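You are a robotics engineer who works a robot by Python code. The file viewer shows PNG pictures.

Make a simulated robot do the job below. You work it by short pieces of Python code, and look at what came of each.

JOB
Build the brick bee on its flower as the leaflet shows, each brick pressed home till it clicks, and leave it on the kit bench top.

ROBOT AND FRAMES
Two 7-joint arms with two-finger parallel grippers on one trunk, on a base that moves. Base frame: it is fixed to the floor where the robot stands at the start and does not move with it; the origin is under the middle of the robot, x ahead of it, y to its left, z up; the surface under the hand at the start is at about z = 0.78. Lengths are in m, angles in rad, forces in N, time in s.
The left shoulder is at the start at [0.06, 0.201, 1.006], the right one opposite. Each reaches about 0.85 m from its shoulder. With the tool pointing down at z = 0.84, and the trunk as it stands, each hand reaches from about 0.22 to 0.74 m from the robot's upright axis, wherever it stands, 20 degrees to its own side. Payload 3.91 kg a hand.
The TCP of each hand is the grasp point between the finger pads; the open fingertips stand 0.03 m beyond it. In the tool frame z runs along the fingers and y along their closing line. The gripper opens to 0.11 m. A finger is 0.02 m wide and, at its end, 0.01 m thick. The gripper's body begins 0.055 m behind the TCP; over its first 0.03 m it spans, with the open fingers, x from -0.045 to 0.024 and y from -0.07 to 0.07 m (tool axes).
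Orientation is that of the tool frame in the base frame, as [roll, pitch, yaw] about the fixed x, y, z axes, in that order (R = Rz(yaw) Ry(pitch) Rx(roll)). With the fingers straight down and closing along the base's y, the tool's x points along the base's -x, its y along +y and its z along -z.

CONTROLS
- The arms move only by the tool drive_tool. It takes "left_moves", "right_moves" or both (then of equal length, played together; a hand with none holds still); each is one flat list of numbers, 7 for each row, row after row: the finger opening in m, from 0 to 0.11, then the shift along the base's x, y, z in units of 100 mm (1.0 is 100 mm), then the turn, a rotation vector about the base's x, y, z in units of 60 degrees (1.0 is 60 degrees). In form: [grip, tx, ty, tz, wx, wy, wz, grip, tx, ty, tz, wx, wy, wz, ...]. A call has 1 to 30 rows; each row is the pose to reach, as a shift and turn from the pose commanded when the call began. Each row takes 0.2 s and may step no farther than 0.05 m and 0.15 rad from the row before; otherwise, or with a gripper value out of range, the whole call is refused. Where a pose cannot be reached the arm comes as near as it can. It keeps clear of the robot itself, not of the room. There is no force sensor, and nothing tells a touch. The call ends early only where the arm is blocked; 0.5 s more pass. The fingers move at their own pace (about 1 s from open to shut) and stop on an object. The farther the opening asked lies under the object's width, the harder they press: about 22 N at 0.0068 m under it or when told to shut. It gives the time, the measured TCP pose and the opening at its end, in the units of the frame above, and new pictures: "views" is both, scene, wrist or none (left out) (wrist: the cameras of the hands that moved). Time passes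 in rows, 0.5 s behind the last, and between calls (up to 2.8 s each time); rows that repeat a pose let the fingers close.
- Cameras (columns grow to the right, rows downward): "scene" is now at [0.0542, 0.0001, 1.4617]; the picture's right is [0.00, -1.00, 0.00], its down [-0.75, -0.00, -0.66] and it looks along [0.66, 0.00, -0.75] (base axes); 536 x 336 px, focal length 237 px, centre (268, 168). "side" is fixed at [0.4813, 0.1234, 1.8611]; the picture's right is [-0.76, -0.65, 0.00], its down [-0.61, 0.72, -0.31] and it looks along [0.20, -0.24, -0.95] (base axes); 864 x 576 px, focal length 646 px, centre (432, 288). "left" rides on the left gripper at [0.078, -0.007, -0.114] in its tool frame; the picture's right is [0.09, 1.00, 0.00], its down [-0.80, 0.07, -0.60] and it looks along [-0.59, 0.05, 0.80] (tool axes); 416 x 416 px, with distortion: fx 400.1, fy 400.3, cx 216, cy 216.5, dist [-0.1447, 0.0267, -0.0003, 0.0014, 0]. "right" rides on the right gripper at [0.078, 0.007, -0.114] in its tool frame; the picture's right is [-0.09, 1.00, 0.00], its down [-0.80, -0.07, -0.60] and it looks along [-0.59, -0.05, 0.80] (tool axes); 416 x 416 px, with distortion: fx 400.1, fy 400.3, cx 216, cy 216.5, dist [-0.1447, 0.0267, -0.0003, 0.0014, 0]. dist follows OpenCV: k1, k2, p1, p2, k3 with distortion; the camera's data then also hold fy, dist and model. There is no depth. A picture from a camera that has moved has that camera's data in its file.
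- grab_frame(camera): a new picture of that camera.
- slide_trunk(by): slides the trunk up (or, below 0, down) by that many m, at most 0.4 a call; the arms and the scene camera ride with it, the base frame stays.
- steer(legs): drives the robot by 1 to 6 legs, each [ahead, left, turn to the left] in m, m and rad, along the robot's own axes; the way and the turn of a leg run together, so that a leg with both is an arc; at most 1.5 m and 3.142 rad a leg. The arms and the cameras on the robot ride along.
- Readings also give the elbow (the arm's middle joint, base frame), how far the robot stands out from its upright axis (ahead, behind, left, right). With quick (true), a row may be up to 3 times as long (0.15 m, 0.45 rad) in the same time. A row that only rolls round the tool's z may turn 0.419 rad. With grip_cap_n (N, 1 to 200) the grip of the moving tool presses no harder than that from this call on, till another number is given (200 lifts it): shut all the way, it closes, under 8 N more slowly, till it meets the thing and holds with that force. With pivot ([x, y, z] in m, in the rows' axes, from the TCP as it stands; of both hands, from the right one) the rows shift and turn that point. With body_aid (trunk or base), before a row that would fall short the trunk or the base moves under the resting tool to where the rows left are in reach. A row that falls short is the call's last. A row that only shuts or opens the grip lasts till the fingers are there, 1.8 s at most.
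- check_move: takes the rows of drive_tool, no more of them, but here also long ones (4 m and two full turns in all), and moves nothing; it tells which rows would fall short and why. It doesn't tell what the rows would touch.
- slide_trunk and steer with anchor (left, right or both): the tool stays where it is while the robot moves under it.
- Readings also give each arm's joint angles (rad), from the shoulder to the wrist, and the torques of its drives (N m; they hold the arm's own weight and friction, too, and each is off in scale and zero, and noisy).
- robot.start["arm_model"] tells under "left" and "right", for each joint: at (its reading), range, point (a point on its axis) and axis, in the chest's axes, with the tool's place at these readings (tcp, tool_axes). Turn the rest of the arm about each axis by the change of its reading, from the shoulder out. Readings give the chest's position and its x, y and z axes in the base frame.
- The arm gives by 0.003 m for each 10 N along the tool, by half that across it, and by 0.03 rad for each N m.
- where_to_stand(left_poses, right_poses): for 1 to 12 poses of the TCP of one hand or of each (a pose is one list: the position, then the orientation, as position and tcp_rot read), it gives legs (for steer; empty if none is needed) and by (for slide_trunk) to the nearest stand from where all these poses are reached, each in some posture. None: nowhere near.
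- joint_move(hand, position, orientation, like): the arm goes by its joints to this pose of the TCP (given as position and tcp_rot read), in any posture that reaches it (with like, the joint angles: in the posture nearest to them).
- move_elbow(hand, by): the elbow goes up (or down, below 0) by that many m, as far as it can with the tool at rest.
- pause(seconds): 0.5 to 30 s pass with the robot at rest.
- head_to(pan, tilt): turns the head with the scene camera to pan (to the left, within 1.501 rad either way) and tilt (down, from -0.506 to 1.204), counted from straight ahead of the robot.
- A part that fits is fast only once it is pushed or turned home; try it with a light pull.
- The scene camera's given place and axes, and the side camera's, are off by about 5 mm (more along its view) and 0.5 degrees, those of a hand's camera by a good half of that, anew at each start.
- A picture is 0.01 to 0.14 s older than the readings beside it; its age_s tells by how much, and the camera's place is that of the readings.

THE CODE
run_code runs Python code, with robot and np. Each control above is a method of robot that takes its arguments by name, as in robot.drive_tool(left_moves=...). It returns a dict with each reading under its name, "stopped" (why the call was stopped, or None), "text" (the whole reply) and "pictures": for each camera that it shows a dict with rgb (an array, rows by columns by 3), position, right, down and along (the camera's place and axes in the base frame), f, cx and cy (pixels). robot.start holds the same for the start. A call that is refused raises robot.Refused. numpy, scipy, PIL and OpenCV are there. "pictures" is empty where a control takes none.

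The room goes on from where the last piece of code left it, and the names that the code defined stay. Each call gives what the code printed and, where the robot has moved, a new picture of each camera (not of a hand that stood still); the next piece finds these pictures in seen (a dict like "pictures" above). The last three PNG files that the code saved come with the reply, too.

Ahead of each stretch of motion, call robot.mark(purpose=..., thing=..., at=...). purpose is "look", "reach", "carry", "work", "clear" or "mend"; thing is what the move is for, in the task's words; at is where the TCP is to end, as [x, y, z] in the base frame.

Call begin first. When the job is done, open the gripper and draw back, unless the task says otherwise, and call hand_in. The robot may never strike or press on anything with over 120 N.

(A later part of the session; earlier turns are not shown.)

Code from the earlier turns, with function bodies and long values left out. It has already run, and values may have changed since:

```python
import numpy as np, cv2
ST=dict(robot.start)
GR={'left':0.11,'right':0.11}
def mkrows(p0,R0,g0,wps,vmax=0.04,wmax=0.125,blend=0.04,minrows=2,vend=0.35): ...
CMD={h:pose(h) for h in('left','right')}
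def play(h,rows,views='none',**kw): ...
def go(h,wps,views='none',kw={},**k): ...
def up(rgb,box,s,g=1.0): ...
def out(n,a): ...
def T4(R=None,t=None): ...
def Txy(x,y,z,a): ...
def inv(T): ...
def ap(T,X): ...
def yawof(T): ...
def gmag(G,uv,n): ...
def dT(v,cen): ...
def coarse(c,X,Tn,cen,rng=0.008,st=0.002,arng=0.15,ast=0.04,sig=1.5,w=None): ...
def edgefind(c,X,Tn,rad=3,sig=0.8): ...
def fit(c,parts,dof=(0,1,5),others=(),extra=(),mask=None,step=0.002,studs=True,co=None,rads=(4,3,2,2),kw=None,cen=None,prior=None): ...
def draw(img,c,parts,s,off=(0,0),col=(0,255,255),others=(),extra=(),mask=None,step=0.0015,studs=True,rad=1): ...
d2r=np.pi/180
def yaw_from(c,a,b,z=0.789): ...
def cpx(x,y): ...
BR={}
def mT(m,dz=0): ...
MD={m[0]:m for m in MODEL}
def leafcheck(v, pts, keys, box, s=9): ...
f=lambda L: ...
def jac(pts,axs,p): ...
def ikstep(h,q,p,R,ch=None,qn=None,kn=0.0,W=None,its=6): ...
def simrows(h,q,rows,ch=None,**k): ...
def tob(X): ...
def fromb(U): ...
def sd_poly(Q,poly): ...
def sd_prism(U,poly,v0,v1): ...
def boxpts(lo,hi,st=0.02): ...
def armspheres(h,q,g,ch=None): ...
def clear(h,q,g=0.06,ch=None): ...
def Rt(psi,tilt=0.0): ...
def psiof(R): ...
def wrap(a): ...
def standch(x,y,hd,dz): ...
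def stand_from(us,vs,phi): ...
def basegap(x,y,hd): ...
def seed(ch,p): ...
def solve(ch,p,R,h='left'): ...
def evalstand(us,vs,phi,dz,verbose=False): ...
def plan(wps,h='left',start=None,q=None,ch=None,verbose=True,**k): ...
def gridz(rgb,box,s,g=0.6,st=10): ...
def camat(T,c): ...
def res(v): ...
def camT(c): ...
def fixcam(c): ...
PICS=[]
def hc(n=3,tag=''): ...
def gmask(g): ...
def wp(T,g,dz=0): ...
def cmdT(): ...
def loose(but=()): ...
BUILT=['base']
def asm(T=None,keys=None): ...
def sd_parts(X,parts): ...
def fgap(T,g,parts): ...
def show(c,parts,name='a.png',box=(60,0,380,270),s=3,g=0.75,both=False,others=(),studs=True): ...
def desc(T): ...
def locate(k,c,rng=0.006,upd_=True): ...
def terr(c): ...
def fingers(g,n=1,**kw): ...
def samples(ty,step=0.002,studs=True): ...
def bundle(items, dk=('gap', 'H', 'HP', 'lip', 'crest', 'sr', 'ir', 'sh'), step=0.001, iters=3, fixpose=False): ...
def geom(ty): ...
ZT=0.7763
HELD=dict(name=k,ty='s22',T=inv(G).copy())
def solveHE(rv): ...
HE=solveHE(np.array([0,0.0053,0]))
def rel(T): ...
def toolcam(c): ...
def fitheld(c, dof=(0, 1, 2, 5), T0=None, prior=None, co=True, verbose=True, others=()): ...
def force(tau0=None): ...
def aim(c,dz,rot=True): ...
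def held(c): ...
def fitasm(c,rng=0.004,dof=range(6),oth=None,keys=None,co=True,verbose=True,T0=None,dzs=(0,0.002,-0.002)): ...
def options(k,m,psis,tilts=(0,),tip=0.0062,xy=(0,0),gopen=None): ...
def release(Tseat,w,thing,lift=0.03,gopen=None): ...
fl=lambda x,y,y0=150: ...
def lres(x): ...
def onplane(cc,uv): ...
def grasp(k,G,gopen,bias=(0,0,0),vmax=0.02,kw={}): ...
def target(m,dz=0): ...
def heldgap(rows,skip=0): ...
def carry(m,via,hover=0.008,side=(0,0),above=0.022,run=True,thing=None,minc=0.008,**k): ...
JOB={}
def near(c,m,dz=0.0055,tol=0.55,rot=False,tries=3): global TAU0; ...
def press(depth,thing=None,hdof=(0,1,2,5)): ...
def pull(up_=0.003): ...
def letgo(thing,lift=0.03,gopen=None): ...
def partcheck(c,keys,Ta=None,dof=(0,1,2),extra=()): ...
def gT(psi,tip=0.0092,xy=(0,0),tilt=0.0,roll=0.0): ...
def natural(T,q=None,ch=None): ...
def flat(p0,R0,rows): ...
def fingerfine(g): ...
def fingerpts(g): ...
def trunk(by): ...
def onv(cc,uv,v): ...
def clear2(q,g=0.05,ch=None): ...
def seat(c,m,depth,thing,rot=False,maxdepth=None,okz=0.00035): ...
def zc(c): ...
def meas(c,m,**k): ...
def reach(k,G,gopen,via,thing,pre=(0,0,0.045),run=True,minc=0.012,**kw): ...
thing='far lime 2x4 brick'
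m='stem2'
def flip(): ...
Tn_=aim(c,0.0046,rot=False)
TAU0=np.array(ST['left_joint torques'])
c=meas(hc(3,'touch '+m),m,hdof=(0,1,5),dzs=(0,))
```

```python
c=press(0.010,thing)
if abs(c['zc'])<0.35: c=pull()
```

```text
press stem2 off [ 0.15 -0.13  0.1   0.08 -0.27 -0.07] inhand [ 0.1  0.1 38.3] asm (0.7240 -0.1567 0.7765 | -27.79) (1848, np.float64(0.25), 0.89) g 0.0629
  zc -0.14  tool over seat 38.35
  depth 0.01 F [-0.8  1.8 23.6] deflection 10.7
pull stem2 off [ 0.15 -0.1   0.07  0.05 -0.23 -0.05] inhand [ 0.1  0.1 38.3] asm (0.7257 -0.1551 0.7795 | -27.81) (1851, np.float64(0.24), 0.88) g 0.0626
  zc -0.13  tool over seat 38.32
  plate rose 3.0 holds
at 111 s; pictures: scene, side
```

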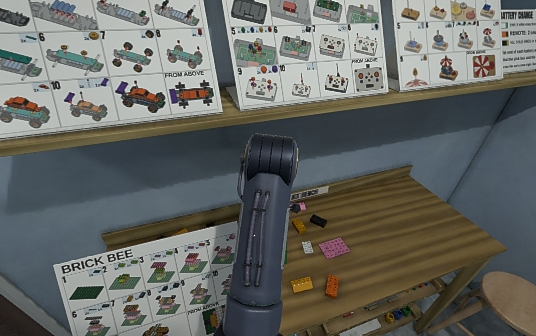

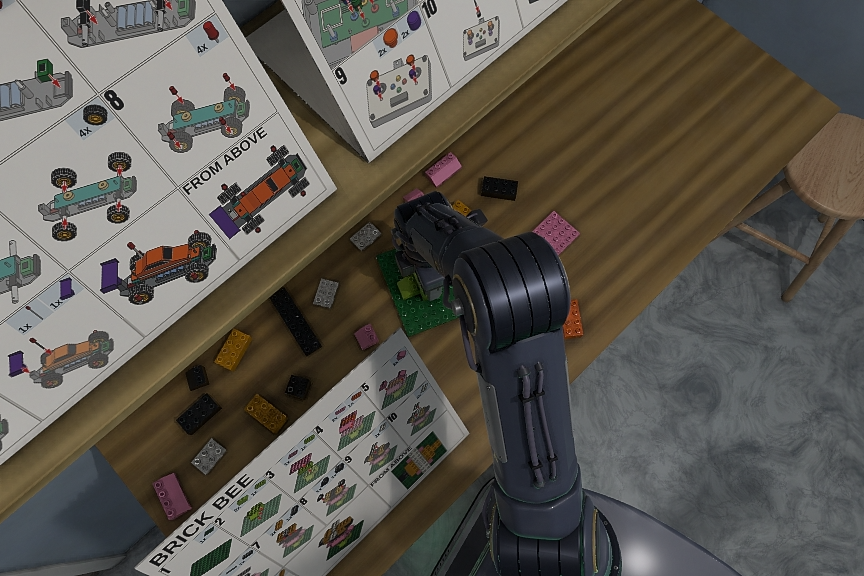

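```python
LIB10=r'''
def locate(k,c,rng=0.006,upd_=True):
    ty,T=BR[k]; oth=loose([k])+asm()
    Dm,st=fit(c,[(ty,T)],mask=c['mask'],others=oth,co=dict(rng=rng,st=0.00075,arng=0.06,ast=0.02),step=0.0015,rads=(3,2,2)); T1=Dm@T
    Dm,s2=fit(c,[(ty,T1)],dof=(0,1,2,5),mask=c['mask'],others=oth,step=0.001,rads=(2.5,2,1.5,1.5)); T2=Dm@T1
    print(k,'moved',((T1[:2,3]-T[:2,3])*1e3).round(1),round(wrap(yawof(T1)-yawof(T))/d2r,1),desc(T1),'n',st['n'],'rms %.2f inl %.2f'%(st['rms'],st['inl']),'| z free',desc(T2),'%.2f %.2f sdz %.2f'%(s2['rms'],s2['inl'],s2['sd'][2] if len(s2['sd'])>2 else 9))
    if upd_: BR[k][1]=T1
    c['loc_'+k]=(T1,T2,s2); return T1,T2
def grasp(k,G,gopen,c=None,vmax=0.015,kw={},close=True):
    c=PICS[-1] if c is None else c; T1,T2,s2=c['loc_'+k]; sd=max(2.5*s2['sd'][2],0.2); f=0.7**2/(0.7**2+sd**2) if abs(T2[2,3]-ZT)<0.0025 else 0
    Tb=T1.copy(); Tb[:3,3]=(1-f)*T1[:3,3]+f*T2[:3,3]; Tg=Tb@G; Tg[:3,3]-=c['tool'][:3,3]-c['cmd'][:3,3]
    rows=mkrows(*CMD['left'],GR['left'],[wp(Tg,gopen)],vmax=vmax); rows=[(p,R,gopen) for p,R,g in rows]
    rows+=[(Tg[:3,3],Tg[:3,:3],gopen)]
    if not close:
        play('left',rows); c=hc(3,'down '+k); T1,T2=locate(k,c,rng=0.002); print('in tool',(inv(c['tool'])@T2)[:3,3]*1e3,'planned',inv(G)[:3,3]*1e3); return c
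    r=play('left',rows+[(Tg[:3,3],Tg[:3,:3],0.0)],**kw); return gripped(k,G)
def gripped(k,G):
    c=hc(3,'grip '+k); print('width',c['g'],'terr',terr(c))
    HELD.clear(); HELD.update(name=k,ty=BR[k][0],T=inv(G).copy(),G=G); del BR[k]
    best=None
    for dz in (0,0.0015,-0.0015):
        T0=T4(None,[-0.55*dz,0,dz])@HELD['T']; ct=toolcam(c); ty=HELD['ty']
        Dm,st=fit(ct,[(ty,T0)],mask=c['mask'],co=dict(rng=0.003,st=0.0005,arng=0.0,ast=0.02),step=0.001,rads=(3,2)); T=Dm@T0
        Dm,st=fit(ct,[(ty,T)],dof=(0,1,2,5),mask=c['mask'],step=0.001,rads=(2.5,2,1.5,1.5)); T=Dm@T
        if best is None or st['inl']>best[0]['inl']: best=(st,T)
    st,T=best; print('planned',(HELD['T'][:3,3]*1e3).round(1),'seen',(T[:3,3]*1e3).round(2),'rms %.2f inl %.2f'%(st['rms'],st['inl']),st['sd'].round(2),'table z %.4f'%(c['tool']@T)[2,3])
    HELD['T']=T; HELD['zs']=[T[2,3]]; fitheld(c,dof=range(6)); return c
def lat(c): o=c['off']; return np.hypot(o[0,3],o[1,3])*1e3+max(abs(yawof(o))-0.003,0)*20
def near(c,m,dz=0.0049,tol=0.4,rot=False,tries=3):
    global TAU0
    BR['green'][1]=Txy(c['Ta'][0,3],c['Ta'][1,3],ZT,yawof(c['Ta']))
    for i in range(tries):
        if lat(c)<tol or (i>0 and lat(c)<0.7): break
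        r=go('left',[wp(aim(c,dz,rot=rot),0)],vmax=0.004); c=meas(hc(3,'near '+m),m,hdof=(0,1,5),dzs=(0,))
    TAU0=np.array(ST['left_joint torques']); JOB.update(m=m,near=c,Tseat=aim(c,0,rot=False),ok=lat(c)<0.7); return c
def touch(c,m,thing,tries=3):
    robot.mark(purpose='work',thing=thing,at=[float(x) for x in JOB['Tseat'][:3,3]])
    for i in range(tries):
        Ts=JOB['Tseat']; W=[wp(Ts,0,0.0046)] if c['off'][2,3]>0.0043 or i>0 else []
        r=go('left',W+[wp(Ts,0,0.0012)],vmax=0.002,blend=0); c=meas(hc(3,'touch '+m),m,hdof=(0,1,5),dzs=(0,)); print('  F',force().round(1),'zc %.2f'%c['zc'])
        if c['off'][2,3]<0.0036 and np.hypot(*c['off'][:2,3])<0.00045: return c,True
        if i==tries-1: break
        return c,False
    return c,False
def seat(c,m,depth,thing,rot=False,maxdepth=None,okz=0.35):
    c=near(c,m,rot=rot)
    if not JOB['ok']: print('not aligned'); return c,False
    c,ok=touch(c,m,thing)
    if not ok: print('not engaged'); return c,False
    return finish(c,m,depth,thing,maxdepth,okz)
def finish(c,m,depth,thing,maxdepth=None,okz=0.35):
    c=press(depth,thing); down=lambda c:0.5*(c['zc']+c['off'][2,3]*1e3)<okz
    if not down(c) and maxdepth: c=press(maxdepth,thing)
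    if not down(c): print('not down'); return c,False
    c=pull(); return c,JOB['held']
def sethold(c):
    HELD['zs'].append(c['Th'][2,3]); z=np.mean(HELD['zs']); T=c['Th'].copy(); o=HE[:3,3]; P_=ap(T,[0,0,0.01]); T[:3,3]+=(P_-o)/(P_-o)[2]*(z-T[2,3]); HELD['T']=T
    return meas(c,c['m'],hdof=(0,1,5),dzs=(0,))
'''
open('lib10.py','w').write(LIB10); exec(LIB10)
letgo(thing,lift=0.028)
k='pinkplate'; G=gT(np.pi,0.0043); thing='pink 4x6 plate'
c=reach(k,G,0.082,[(fromb([0.25,-0.23,0.868]),Rt(73*d2r),0.082)],thing,pre=(0,0,0.04))
if c: show(c,loose(),box=(0,0,416,280),s=2.5)
```

```text
rows 8 ikerr 0.0000 minclear (0.0633, 'shelf', 'fore1') at 0 end (0.1372, 'shelf', 'fore1') q [-0.01  0.84 -0.65  1.4   0.19  0.87  2.39] lim 0.61 j 7
finger gaps [9, 23, 34, 33, 28, 36, 32, 30]
rows 4 ikerr 0.0000 minclear (0.1384, 'shelf', 'elbow') at 3 end (0.1384, 'shelf', 'elbow') q [ 0.04  0.92 -0.62  1.4   0.22  0.79  2.37] lim 0.62 j 7
at grasp ['200 upper', '138 elbow', '202 hand'] fgap 29.5
dq [-0.01 -0.   -0.02  0.01  0.01 -0.01 -0.01] chest z 1.0452
(array([-0.6, -0.1,  0.1]), array([ 0.15, -0.08, -0.23]))
pinkplate moved [-1.7  0.2] -0.0 (0.6089 -0.3633 0.7763 | -94.72) n 996 rms 0.34 inl 0.90 | z free (0.6089 -0.3636 0.7772 | -94.73) 0.19 0.95 sdz 0.05
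rows 4 ikerr 0.0000 minclear (0.1404, 'shelf', 'fore1') at 0 end (0.1411, 'shelf', 'elbow') q [ 0.03  0.92 -0.63  1.4   0.24  0.79  2.36] lim 0.63 j 7
at grasp ['201 upper', '141 elbow', '204 hand'] fgap 30.5
at 115 s; pictures: scene, left, side, a.png
```

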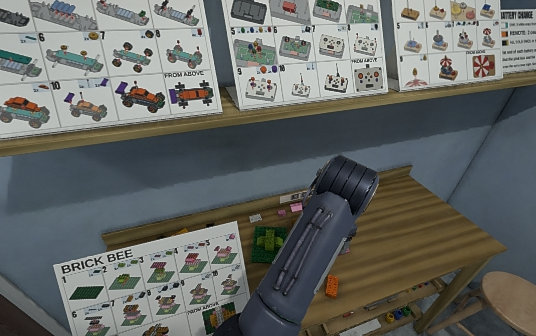

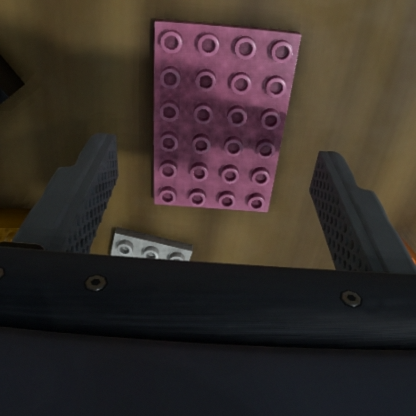

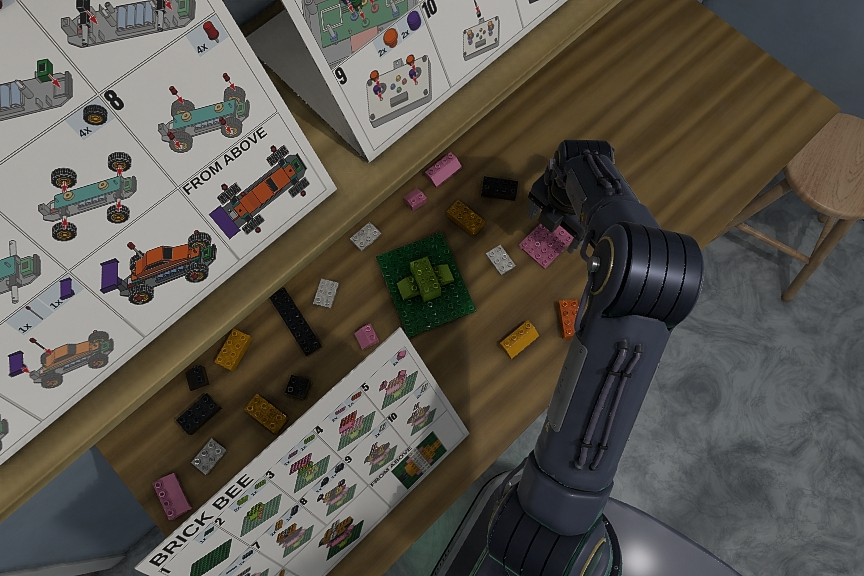

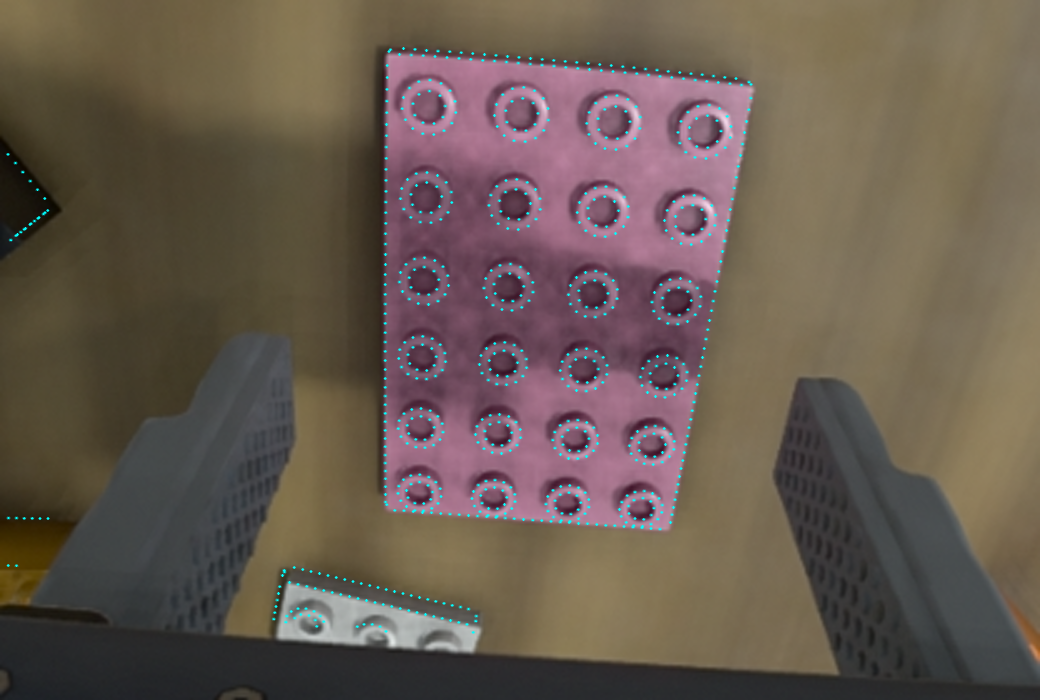

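```python
TAU0=np.array(ST['left_joint torques'])
c=grasp(k,G,0.082,close=False); print(force(),terr(c))
zin=(inv(c['tool'])@c['loc_'+k][1])[2,3]
if 0.0335<zin<0.0349:
    fingers(0.0); c=gripped(k,G); show(c,held(c),box=(100,40,340,270),s=3,both=True)
```

```text
pinkplate moved [0.5 0.6] 0.1 (0.6094 -0.3627 0.7763 | -94.65) n 951 rms 0.26 inl 0.90 | z free (0.6094 -0.3628 0.7766 | -94.66) 0.20 0.92 sdz 0.04
in tool [-0.4687  0.7284 34.4704] planned [ 0.   0.  34.3]
[ 0.937  -0.426  -2.1954] (array([ 0.5,  0.1, -0.3]), array([ 0.06, -0.13, -0.15]))
width 0.0628 terr (array([ 0.4, -1.1, -0.1]), array([ 0.29, -0.14,  0.14]))
planned [ 0.   0.  34.3] seen [-1.51  0.13 34.84] rms 0.23 inl 0.91 [0.03 0.01 0.05 0.04] table z 0.7765
held [-1.39  0.12 34.71] rot [-0.08  0.32 -0.02] n 1386 rms 0.21 inl 0.91 sd [0.03 0.01 0.05 0.15 0.11 0.04]
at 118 s; pictures: scene, left, side, a.png
```

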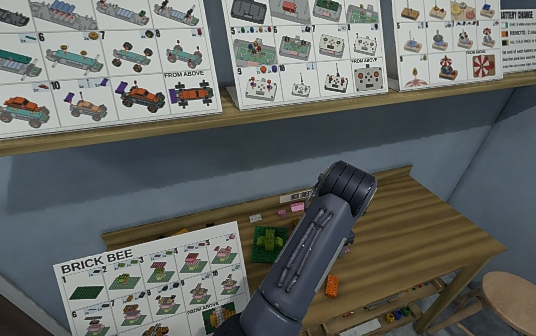

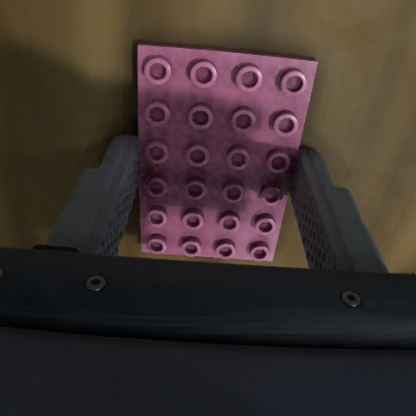

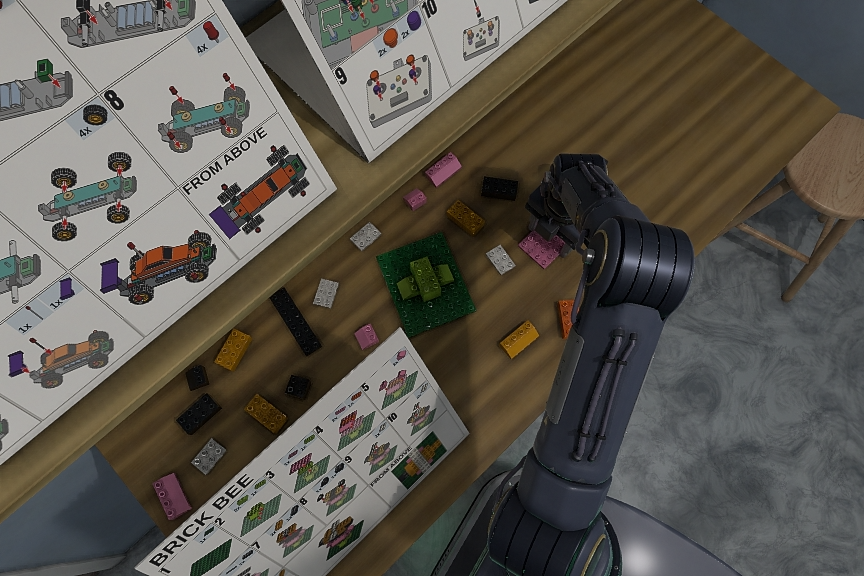

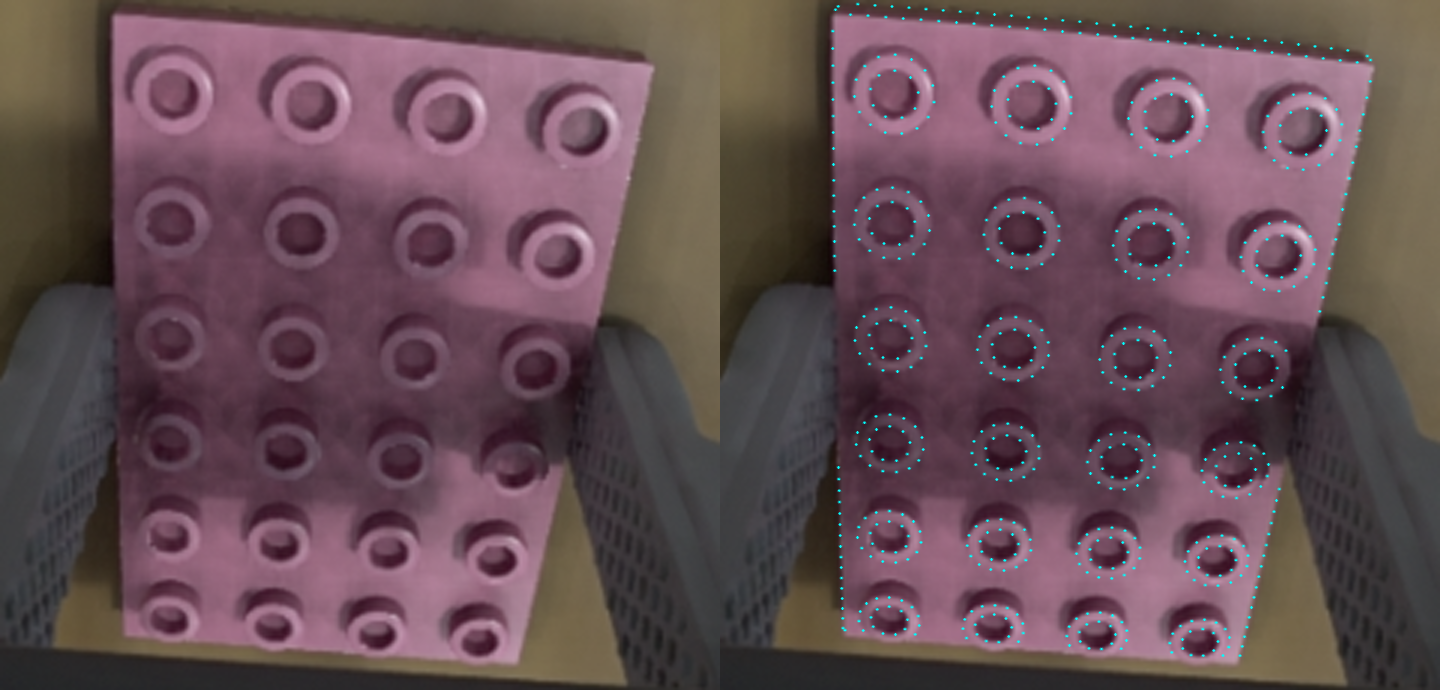

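```python
flip(); print(psiof(target('pplate'))/d2r)
p0,R0=CMD['left']; m='pplate'
via=[(p0+[0.002,0.004,0.055],Rt(80*d2r),0),(fromb([0.26,-0.215,0.888]),Rt(10*d2r),0)]
c=carry(m,via,above=0.022,thing=thing,wmax=0.14)
if c: fitheld(c,dof=range(6)); show(c,asm(c['Ta'])+[(HELD['ty'],c['Tb'])],box=(0,0,416,280),s=3)
```

```text
-27.643920065723318
rows 17 ikerr 0.0000 minclear (0.0497, 'shelf', 'fore1') 15 q [ 0.68  0.45 -0.23  1.7  -0.18  0.74  0.19] lim 0.65 gaps [25, 42, 41, 43, 40, 42, 45, 47, 43, 37, 28, 28, 28, 27, 27, 17, 5]
dq [-0.02 -0.   -0.03  0.    0.02 -0.01 -0.02]
asm (0.7252 -0.1532 0.7763 | -27.73) tilt [-0.08 -0.15] n 787 rms 0.27 inl 0.91 sd [0.04 0.04 0.09 0.2  0.19 0.07]
held [-1.34  0.1  34.6 ] rot [ 0.    0.   -0.03] n 1382 rms 0.22 inl 0.96 sd [0.02 0.01 0.05 0.04]
hover pplate off [-0.3  -1.08  8.57 -0.22 -0.13  0.14] inhand [-1.3  0.1 34.6] asm (0.7252 -0.1532 0.7763 | -27.73) (787, np.float64(0.27), 0.91) g 0.0628
held [-1.27  0.12 34.54] rot [-0.3   0.28 -0.08] n 1384 rms 0.20 inl 0.95 sd [0.03 0.01 0.05 0.15 0.11 0.04]
at 122 s; pictures: scene, left, side, a.png
```

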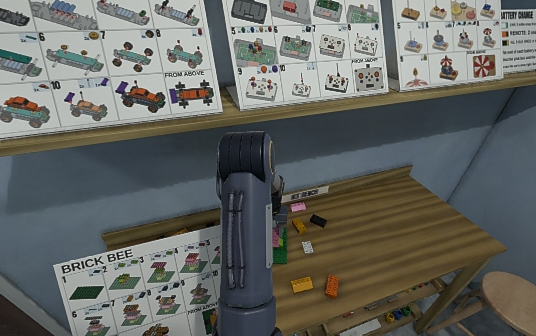

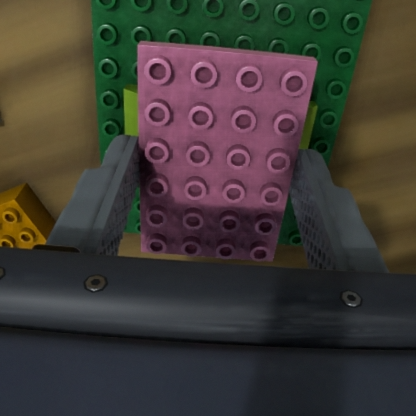

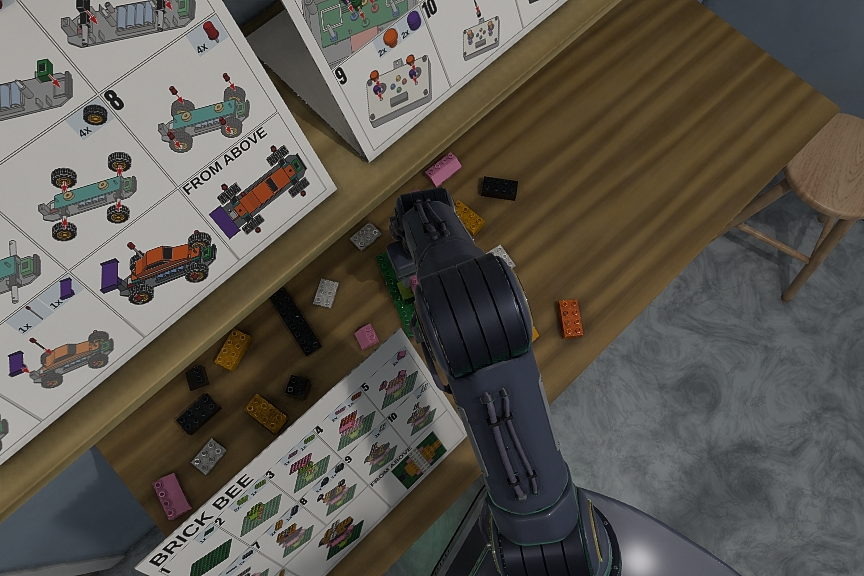

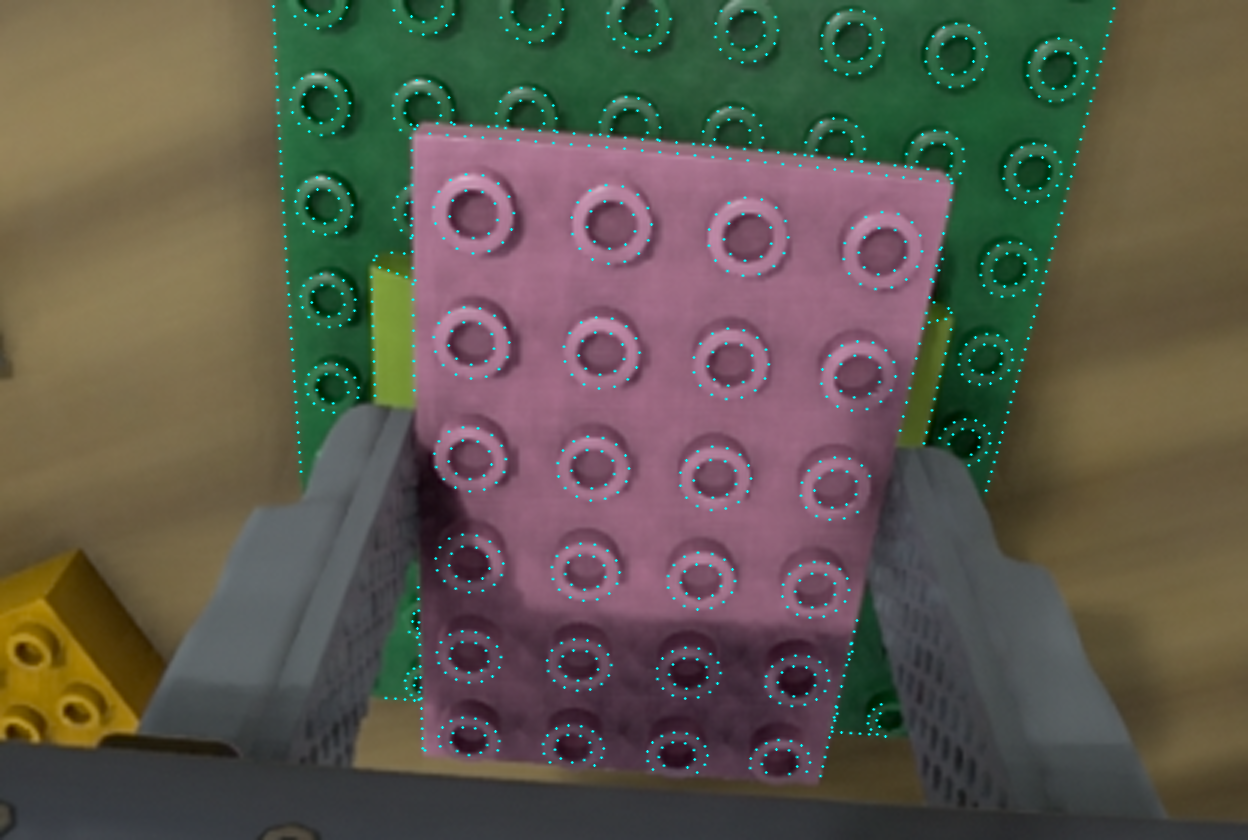

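```python
HELD['T']=c['Th']; c,ok=seat(c,m,0.010,thing); print(ok)
```

```text
near pplate off [-0.26 -0.27  5.35 -0.21 -0.03  0.13] inhand [-1.3  0.1 34.6] asm (0.7262 -0.1558 0.7769 | -27.74) (791, np.float64(0.26), 0.91) g 0.0628
touch pplate off [ 0.   -0.21  3.92 -0.22 -0.12 -0.07] inhand [-1.3  0.1 34.6] asm (0.7267 -0.1547 0.7766 | -28.06) (790, np.float64(0.26), 0.92) g 0.0628
  F [ 0.  -0.3  5.5] zc 3.89
not engaged
False
at 123 s; pictures: scene, left, side
```

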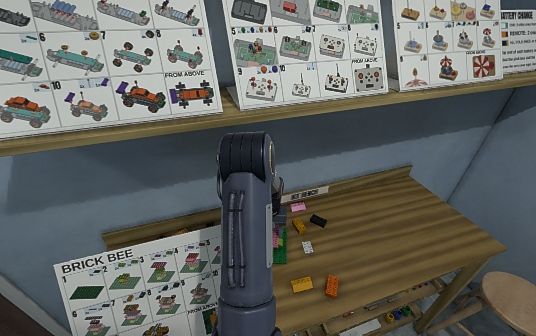

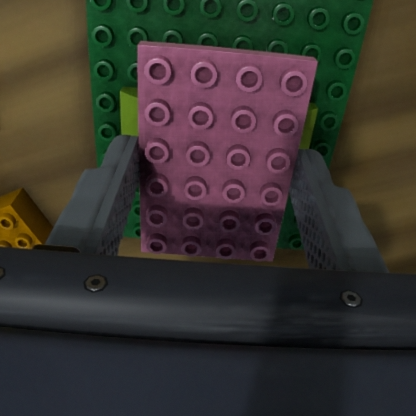

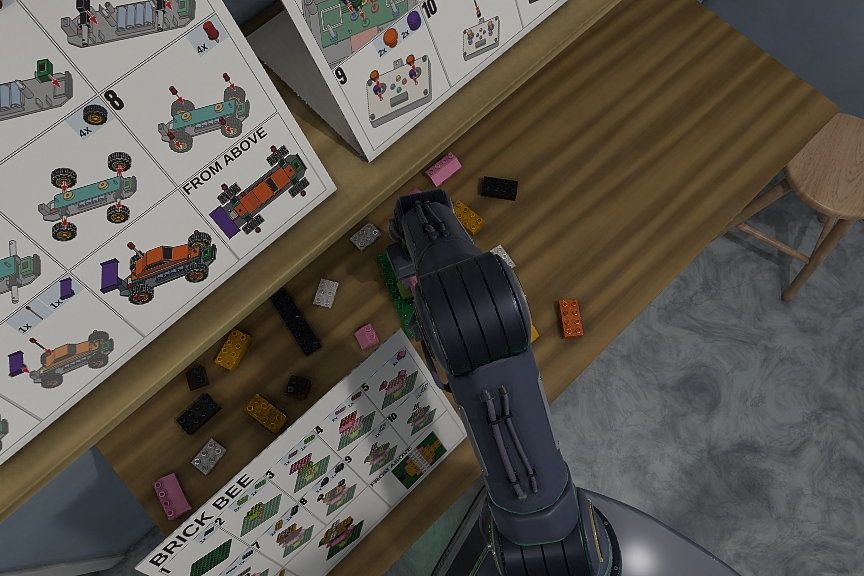

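```python
Ts=JOB['Tseat'].copy(); Ts[:3,3]+=c['seat'][:3,:3]@np.array([0,0.0006,0]); JOB['Tseat']=Ts
r=go('left',[wp(Ts,0,0.0012)]); c=meas(hc(3,'touch '+m),m,hdof=(0,1,5),dzs=(0,)); print('  F',force().round(1)); fitheld(c,dof=range(6))
```

```text
touch pplate off [-0.   -0.24  3.94 -0.17 -0.11 -0.06] inhand [-1.3  0.1 34.6] asm (0.7267 -0.1546 0.7765 | -28.06) (790, np.float64(0.27), 0.93) g 0.0628
  F [-0.3  0.   5.9]
held [-1.26  0.11 34.52] rot [-0.27  0.29 -0.04] n 1384 rms 0.20 inl 0.95 sd [0.03 0.02 0.05 0.16 0.11 0.04]
at 124 s; pictures: scene, side
```

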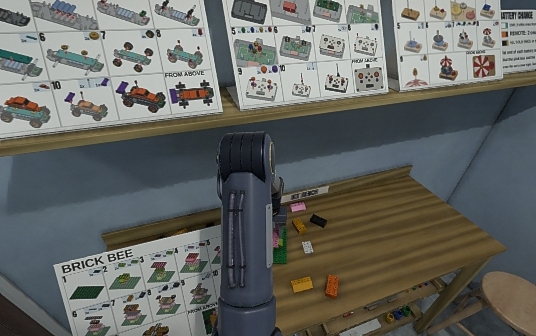

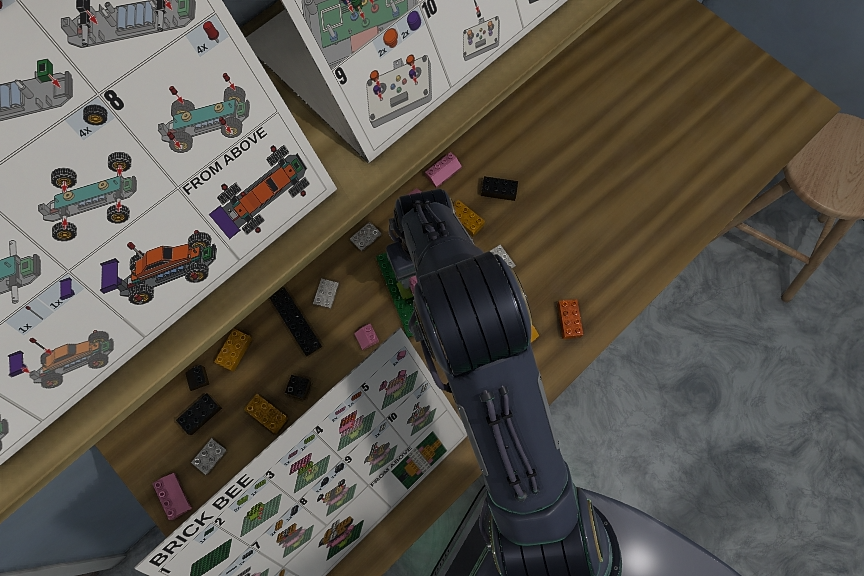

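```python
c=press(0.0055,thing)
```

```text
press pplate off [ 0.01 -0.24  3.45 -0.17 -0.25 -0.07] inhand [-1.3  0.1 34.6] asm (0.7257 -0.1544 0.7764 | -28.04) (788, np.float64(0.27), 0.91) g 0.0628
  zc 3.42  tool over seat 38.02
  depth 0.0055 F [-2.1  1.7 20.6] deflection 9.8
at 125 s; pictures: scene, side
```

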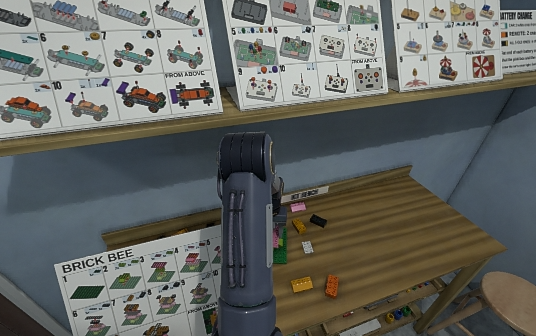

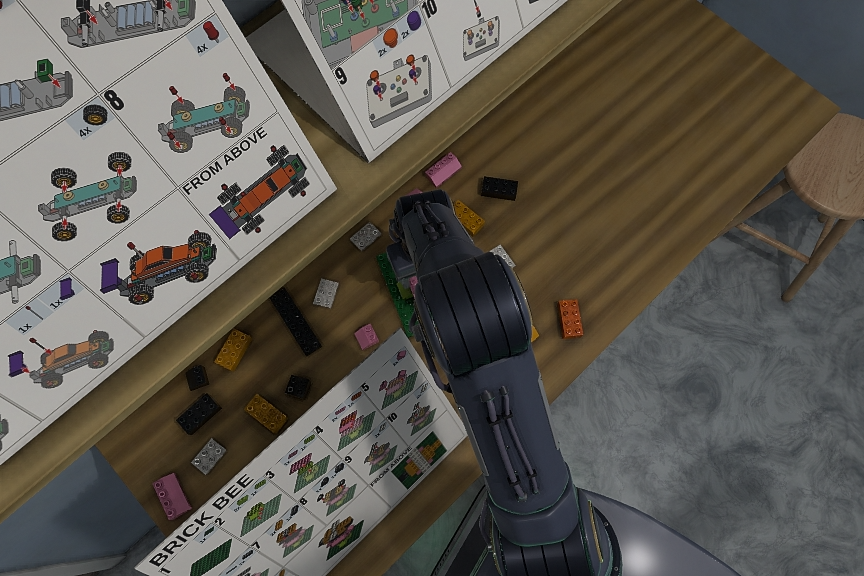

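```python
c,ok=finish(c,m,0.0105,thing); print(ok)
```

```text
press pplate off [ 0.   -0.13  0.55 -0.28 -0.3  -0.11] inhand [-1.3  0.1 34.5] asm (0.7252 -0.1547 0.7764 | -27.94) (802, np.float64(0.26), 0.88) g 0.0628
  zc 0.54  tool over seat 35.00
  depth 0.0105 F [-1.7  1.8 25. ] deflection 11.7
not down
False
at 125 s; pictures: scene, left, side
```

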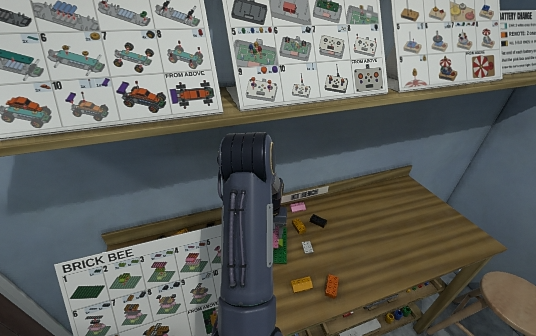

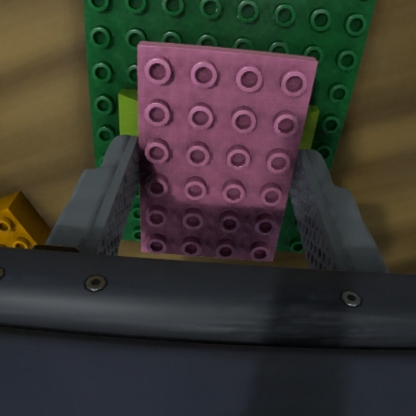

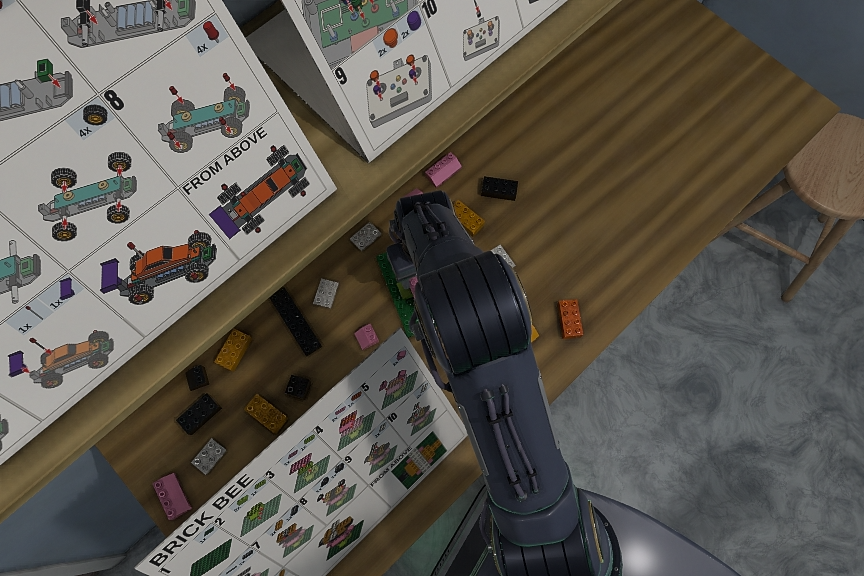

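```python
c=press(0.013,thing); fitheld(c,dof=range(6))
```

```text
press pplate off [ 0.01 -0.02  0.51 -0.11 -0.35 -0.04] inhand [-1.2  0.1 31.9] asm (0.7270 -0.1557 0.7760 | -28.01) (810, np.float64(0.27), 0.86) g 0.0632
  zc 0.53  tool over seat 32.43
  depth 0.013 F [-1.5  1.8 25.1] deflection 11.3
held [-1.14  0.09 31.85] rot [-0.03  0.41 -0.23] n 1328 rms 0.21 inl 0.97 sd [0.03 0.02 0.05 0.16 0.12 0.04]
at 126 s; pictures: scene, side
```

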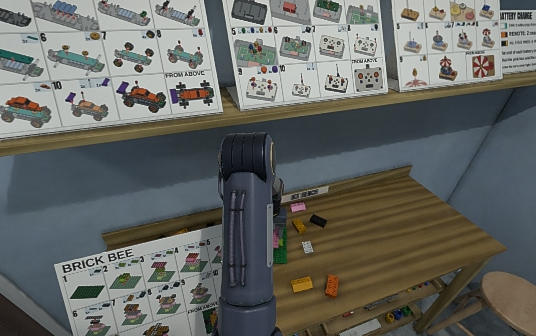

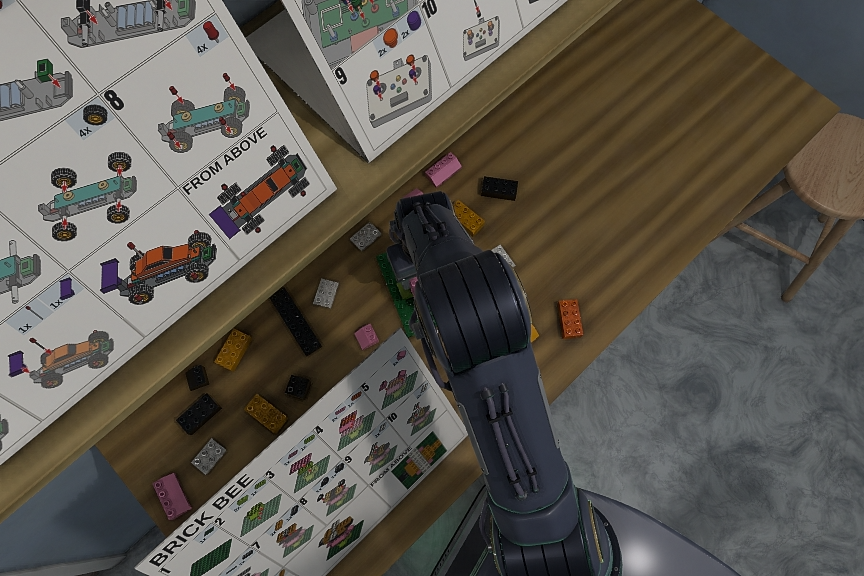

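```python
c=pull()
def tippress(m,psi,xy=(0,0),g=0.006,depth=0.015,thing='',lift=0.016,ref=None,keys=None,opened=None):
    """let go (if holding), bring the nearly shut fingertips onto the studs of part m and press"""
    global TAU0
    cp=JOB['press']; Ts=JOB['Trel']; p,R=Ts[:3,3],Ts[:3,:3]; w=ST['left_gripper_width']; Th=cp['Th']
    ty=MD[m][1]; h=geom(ty)[3][0,2]; Tb=Ts@Th; top=ap(Tb,[xy[0],xy[1],h+0.03745]); top[2]=p[2]-Th[2,3]+h+0.03745
    robot.mark(purpose='work',thing=thing,at=[float(x) for x in top]); go_=opened or w+0.008
    rows=[(p,R,0),(p,R,0),(p,R,go_),(np.r_[p[:2],top[2]+0.002],R,go_),(top+[0,0,0.004],R,go_),(top+[0,0,0.004],R,g)]
    play('left',rows); HELD.clear(); TAU0=np.array(ST['left_joint torques'])
    if m not in BUILT: BUILT.append(m)
    c0=hc(3,'above '+m); c0['Ta']=fitasm(c0,keys=keys,oth=[x for x,k_ in zip(asm(),BUILT) if keys and k_ not in keys]); partcheck(c0,[m]); 
    go('left',[(top-[0,0,depth],R,g)],vmax=0.005); c1=hc(2,'tip '+m); print('F',force().round(1)); c1['Ta']=fitasm(c1,keys=keys,oth=[x for x,k_ in zip(asm(),BUILT) if keys and k_ not in keys]); partcheck(c1,[m])
    print('tool over top',(inv(c1['Ta']@mT(MD[m]))@c1['tool'])[2,3]-h); JOB['top']=T4(R,top); return c0,c1
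c0,c1=tippress(m,0,thing=thing,keys=['base','leafA','leafB','stem1','stem2'])
```

```text
pull pplate off [ 0.02  0.03  0.53 -0.17 -0.34 -0.05] inhand [-1.3  0.1 31.9] asm (0.7253 -0.1544 0.7778 | -27.78) (795, np.float64(0.26), 0.87) g 0.0628
  zc 0.57  tool over seat 32.45
  plate rose 1.7 holds
asm (0.7278 -0.1546 0.7760 | -27.90) tilt [-0.13 -0.25] n 1121 rms 0.25 inl 0.88 sd [0.04 0.03 0.07 0.13 0.13 0.05]
   pplate [-0.15  0.07  0.73  0.    0.    0.  ] n 867 rms 0.20 inl 0.93 [0.02 0.01 0.06]
F [-3.6  3.3 38. ]
asm (0.7266 -0.1549 0.7760 | -27.79) tilt [-0.14 -0.34] n 1138 rms 0.25 inl 0.87 sd [0.04 0.03 0.07 0.13 0.13 0.05]
   pplate [-0.13  0.12  0.61  0.    0.    0.  ] n 854 rms 0.18 inl 0.94 [0.02 0.01 0.06]
tool over top 0.037657373267261554
at 131 s; pictures: scene, left, side
```

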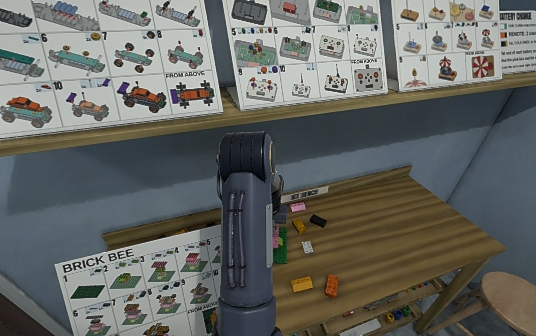

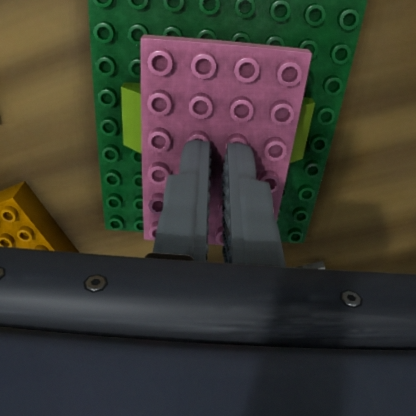

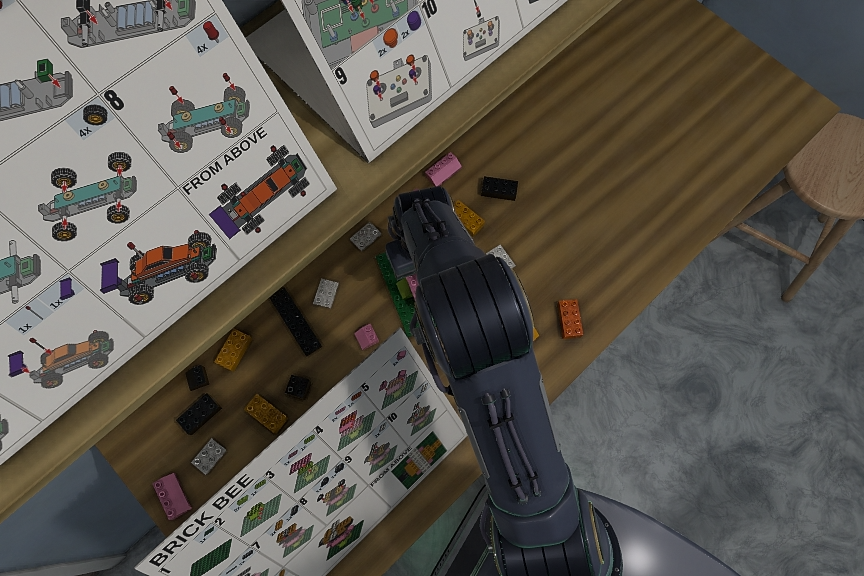

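```python
BR['green'][1]=Txy(0.7262,-0.1548,ZT,-27.85*d2r)
k='orange'; G=gT(np.pi); thing='orange 2x4 brick'; top=JOB['top']
c=reach(k,G,0.05,[wp(top,0.012,0.022),(fromb([0.15,-0.2,0.885]),Rt(-40*d2r),0.05)],thing,blend=0.02)
```

```text
rows 9 ikerr 0.0000 minclear (0.0501, 'shelf', 'fore1') at 0 end (0.1282, 'shelf', 'elbow') q [ 0.07  0.51 -0.21  1.98 -0.41  0.62  0.74] lim 0.67 j 4
finger gaps [5, 21, 20, 24, 42, 48, 38, 30, 27]
rows 5 ikerr 0.0000 minclear (0.1203, 'shelf', 'elbow') at 4 end (0.1203, 'shelf', 'elbow') q [ 0.1   0.64 -0.23  1.97 -0.44  0.49  0.76] lim 0.68 j 4
at grasp ['189 hand', '120 elbow', '337 hand'] fgap 18.7
dq [ 0.02 -0.01  0.03  0.01 -0.03  0.    0.03] chest z 1.0459
(array([-0.2,  1.3, -0.3]), array([ 0.02, -0.07,  0.08]))
orange moved [-1.5  1.2] 0.1 (0.4918 -0.2641 0.7763 | 135.55) n 417 rms 0.24 inl 0.92 | z free (0.4918 -0.2642 0.7762 | 135.55) 0.22 0.93 sdz 0.14
rows 5 ikerr 0.0000 minclear (0.1164, 'shelf', 'elbow') at 4 end (0.1164, 'shelf', 'elbow') q [ 0.1   0.63 -0.21  1.99 -0.47  0.49  0.8 ] lim 0.66 j 4
at grasp ['188 hand', '116 elbow', '338 hand'] fgap 19.2
at 133 s; pictures: scene, left, side
```

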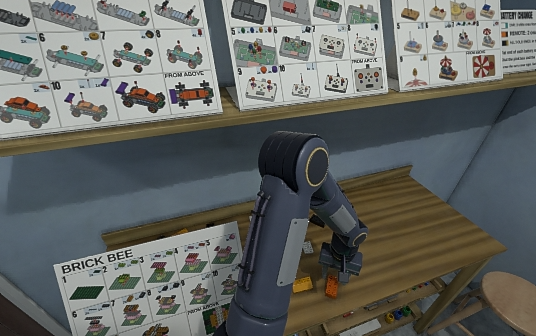

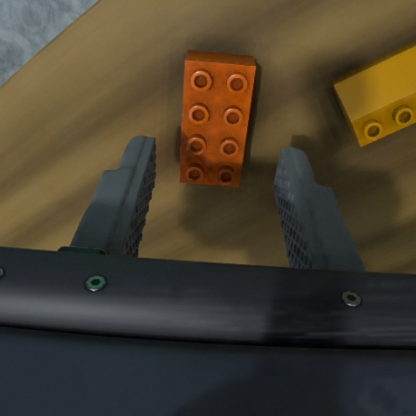

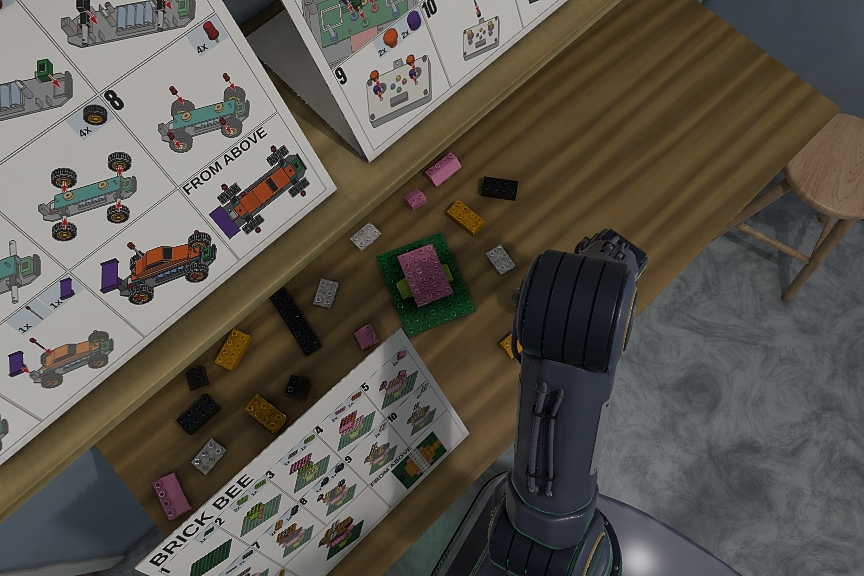

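```python
def autoflip(m,psi_want=None):
    want=psiof(CMD['left'][1]) if psi_want is None else psi_want
    if abs(wrap(psiof(target(m))-want))>np.pi/2: flip()
    print('place at psi',round(psiof(target(m))/d2r))
def touch(c,m,thing):
    robot.mark(purpose='work',thing=thing,at=[float(x) for x in JOB['Tseat'][:3,3]])
    Ts=JOB['Tseat']; W=[wp(Ts,0,0.0046)] if c['off'][2,3]>0.0056 else []
    r=go('left',W+[wp(Ts,0,0.0012)],vmax=0.002,blend=0); c=meas(hc(3,'touch '+m),m,hdof=(0,1,5),dzs=(0,)); print('  F',force().round(1),'zc %.2f'%c['zc'])
    d=np.hypot(*c['off'][:2,3]); z=c['off'][2,3]
    return c,(z<0.0036 and d<0.0005) or (z<0.0042 and d<0.00033)
c=grasp(k,G,0.05); m='orange'; autoflip(m); p0,R0=CMD['left']
c=carry(m,[(p0+[0.008,0.004,0.06],R0,0),(fromb([0.2,-0.17,0.895]),Rt(-33*d2r),0)],above=0.02,thing=thing)
c=sethold(c); c,ok=seat(c,m,0.0102,thing); print(ok)
```

```text
width 0.0307 terr (array([ 0. , -0.1,  0.2]), array([ 0.21,  0.06, -0.2 ]))
planned [ 0.   0.  39.2] seen [ 0.47  0.05 39.3 ] rms 0.25 inl 0.84 [0.06 0.03 0.12 0.12] table z 0.7766
held [ 0.43 -0.21 39.31] rot [ 0.68 -0.09  0.18] n 557 rms 0.23 inl 0.85 sd [0.08 0.1  0.12 0.45 0.19 0.13]
place at psi -28
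rows 11 ikerr 0.0000 minclear (0.0477, 'shelf', 'fore1') 9 q [ 0.67  0.43 -0.25  1.69 -0.17  0.77  0.17] lim 0.66 gaps [29, 39, 41, 46, 50, 35, 25, 25, 25, 16, 5]
dq [-0.02 -0.   -0.02  0.    0.01  0.   -0.01]
asm (0.7276 -0.1549 0.7769 | -27.79) tilt [ 0.06 -0.17] n 1261 rms 0.25 inl 0.90 sd [0.03 0.02 0.07 0.07 0.08 0.05]
held [ 0.41  0.09 39.47] rot [0.   0.   0.02] n 557 rms 0.25 inl 0.84 sd [0.06 0.03 0.12 0.11]
hover orange off [-0.1   0.56  8.41 -0.05 -0.15  0.09] inhand [ 0.4  0.1 39.5] asm (0.7276 -0.1549 0.7769 | -27.79) (1261, np.float64(0.25), 0.9) g 0.0307
hover orange off [-0.14  0.56  8.5  -0.05 -0.15  0.09] inhand [ 0.4  0.1 39.4] asm (0.7276 -0.1549 0.7769 | -27.79) (1261, np.float64(0.25), 0.9) g 0.0307
near orange off [ 0.19  0.1   4.47 -0.07 -0.08  0.2 ] inhand [ 0.5  0.1 39.4] asm (0.7252 -0.1547 0.7758 | -27.83) (1262, np.float64(0.25), 0.9) g 0.0307
touch orange off [ 0.23  0.01  3.08  0.03 -0.12 -0.14] inhand [ 0.5  0.1 39.4] asm (0.7262 -0.1544 0.7753 | -27.84) (1256, np.float64(0.25), 0.89) g 0.0307
  F [-0.5  1.9  9.1] zc 3.49
press orange off [ 0.33  0.01 -0.22  0.07 -0.26 -0.21] inhand [ 0.4  0.1 39.4] asm (0.7270 -0.1534 0.7770 | -27.81) (1276, np.float64(0.25), 0.92) g 0.0307
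  zc 0.34  tool over seat 39.13
  depth 0.0102 F [-1.5  3.1 24.2] deflection 10.8
pull orange off [ 0.33  0.02 -0.23  0.06 -0.28 -0.18] inhand [ 0.4  0.1 39.4] asm (0.7255 -0.1537 0.7768 | -28.06) (1277, np.float64(0.26), 0.92) g 0.0307
  zc 0.34  tool over seat 39.13
  plate rose -0.1 holds
True
at 142 s; pictures: scene, left, side
```

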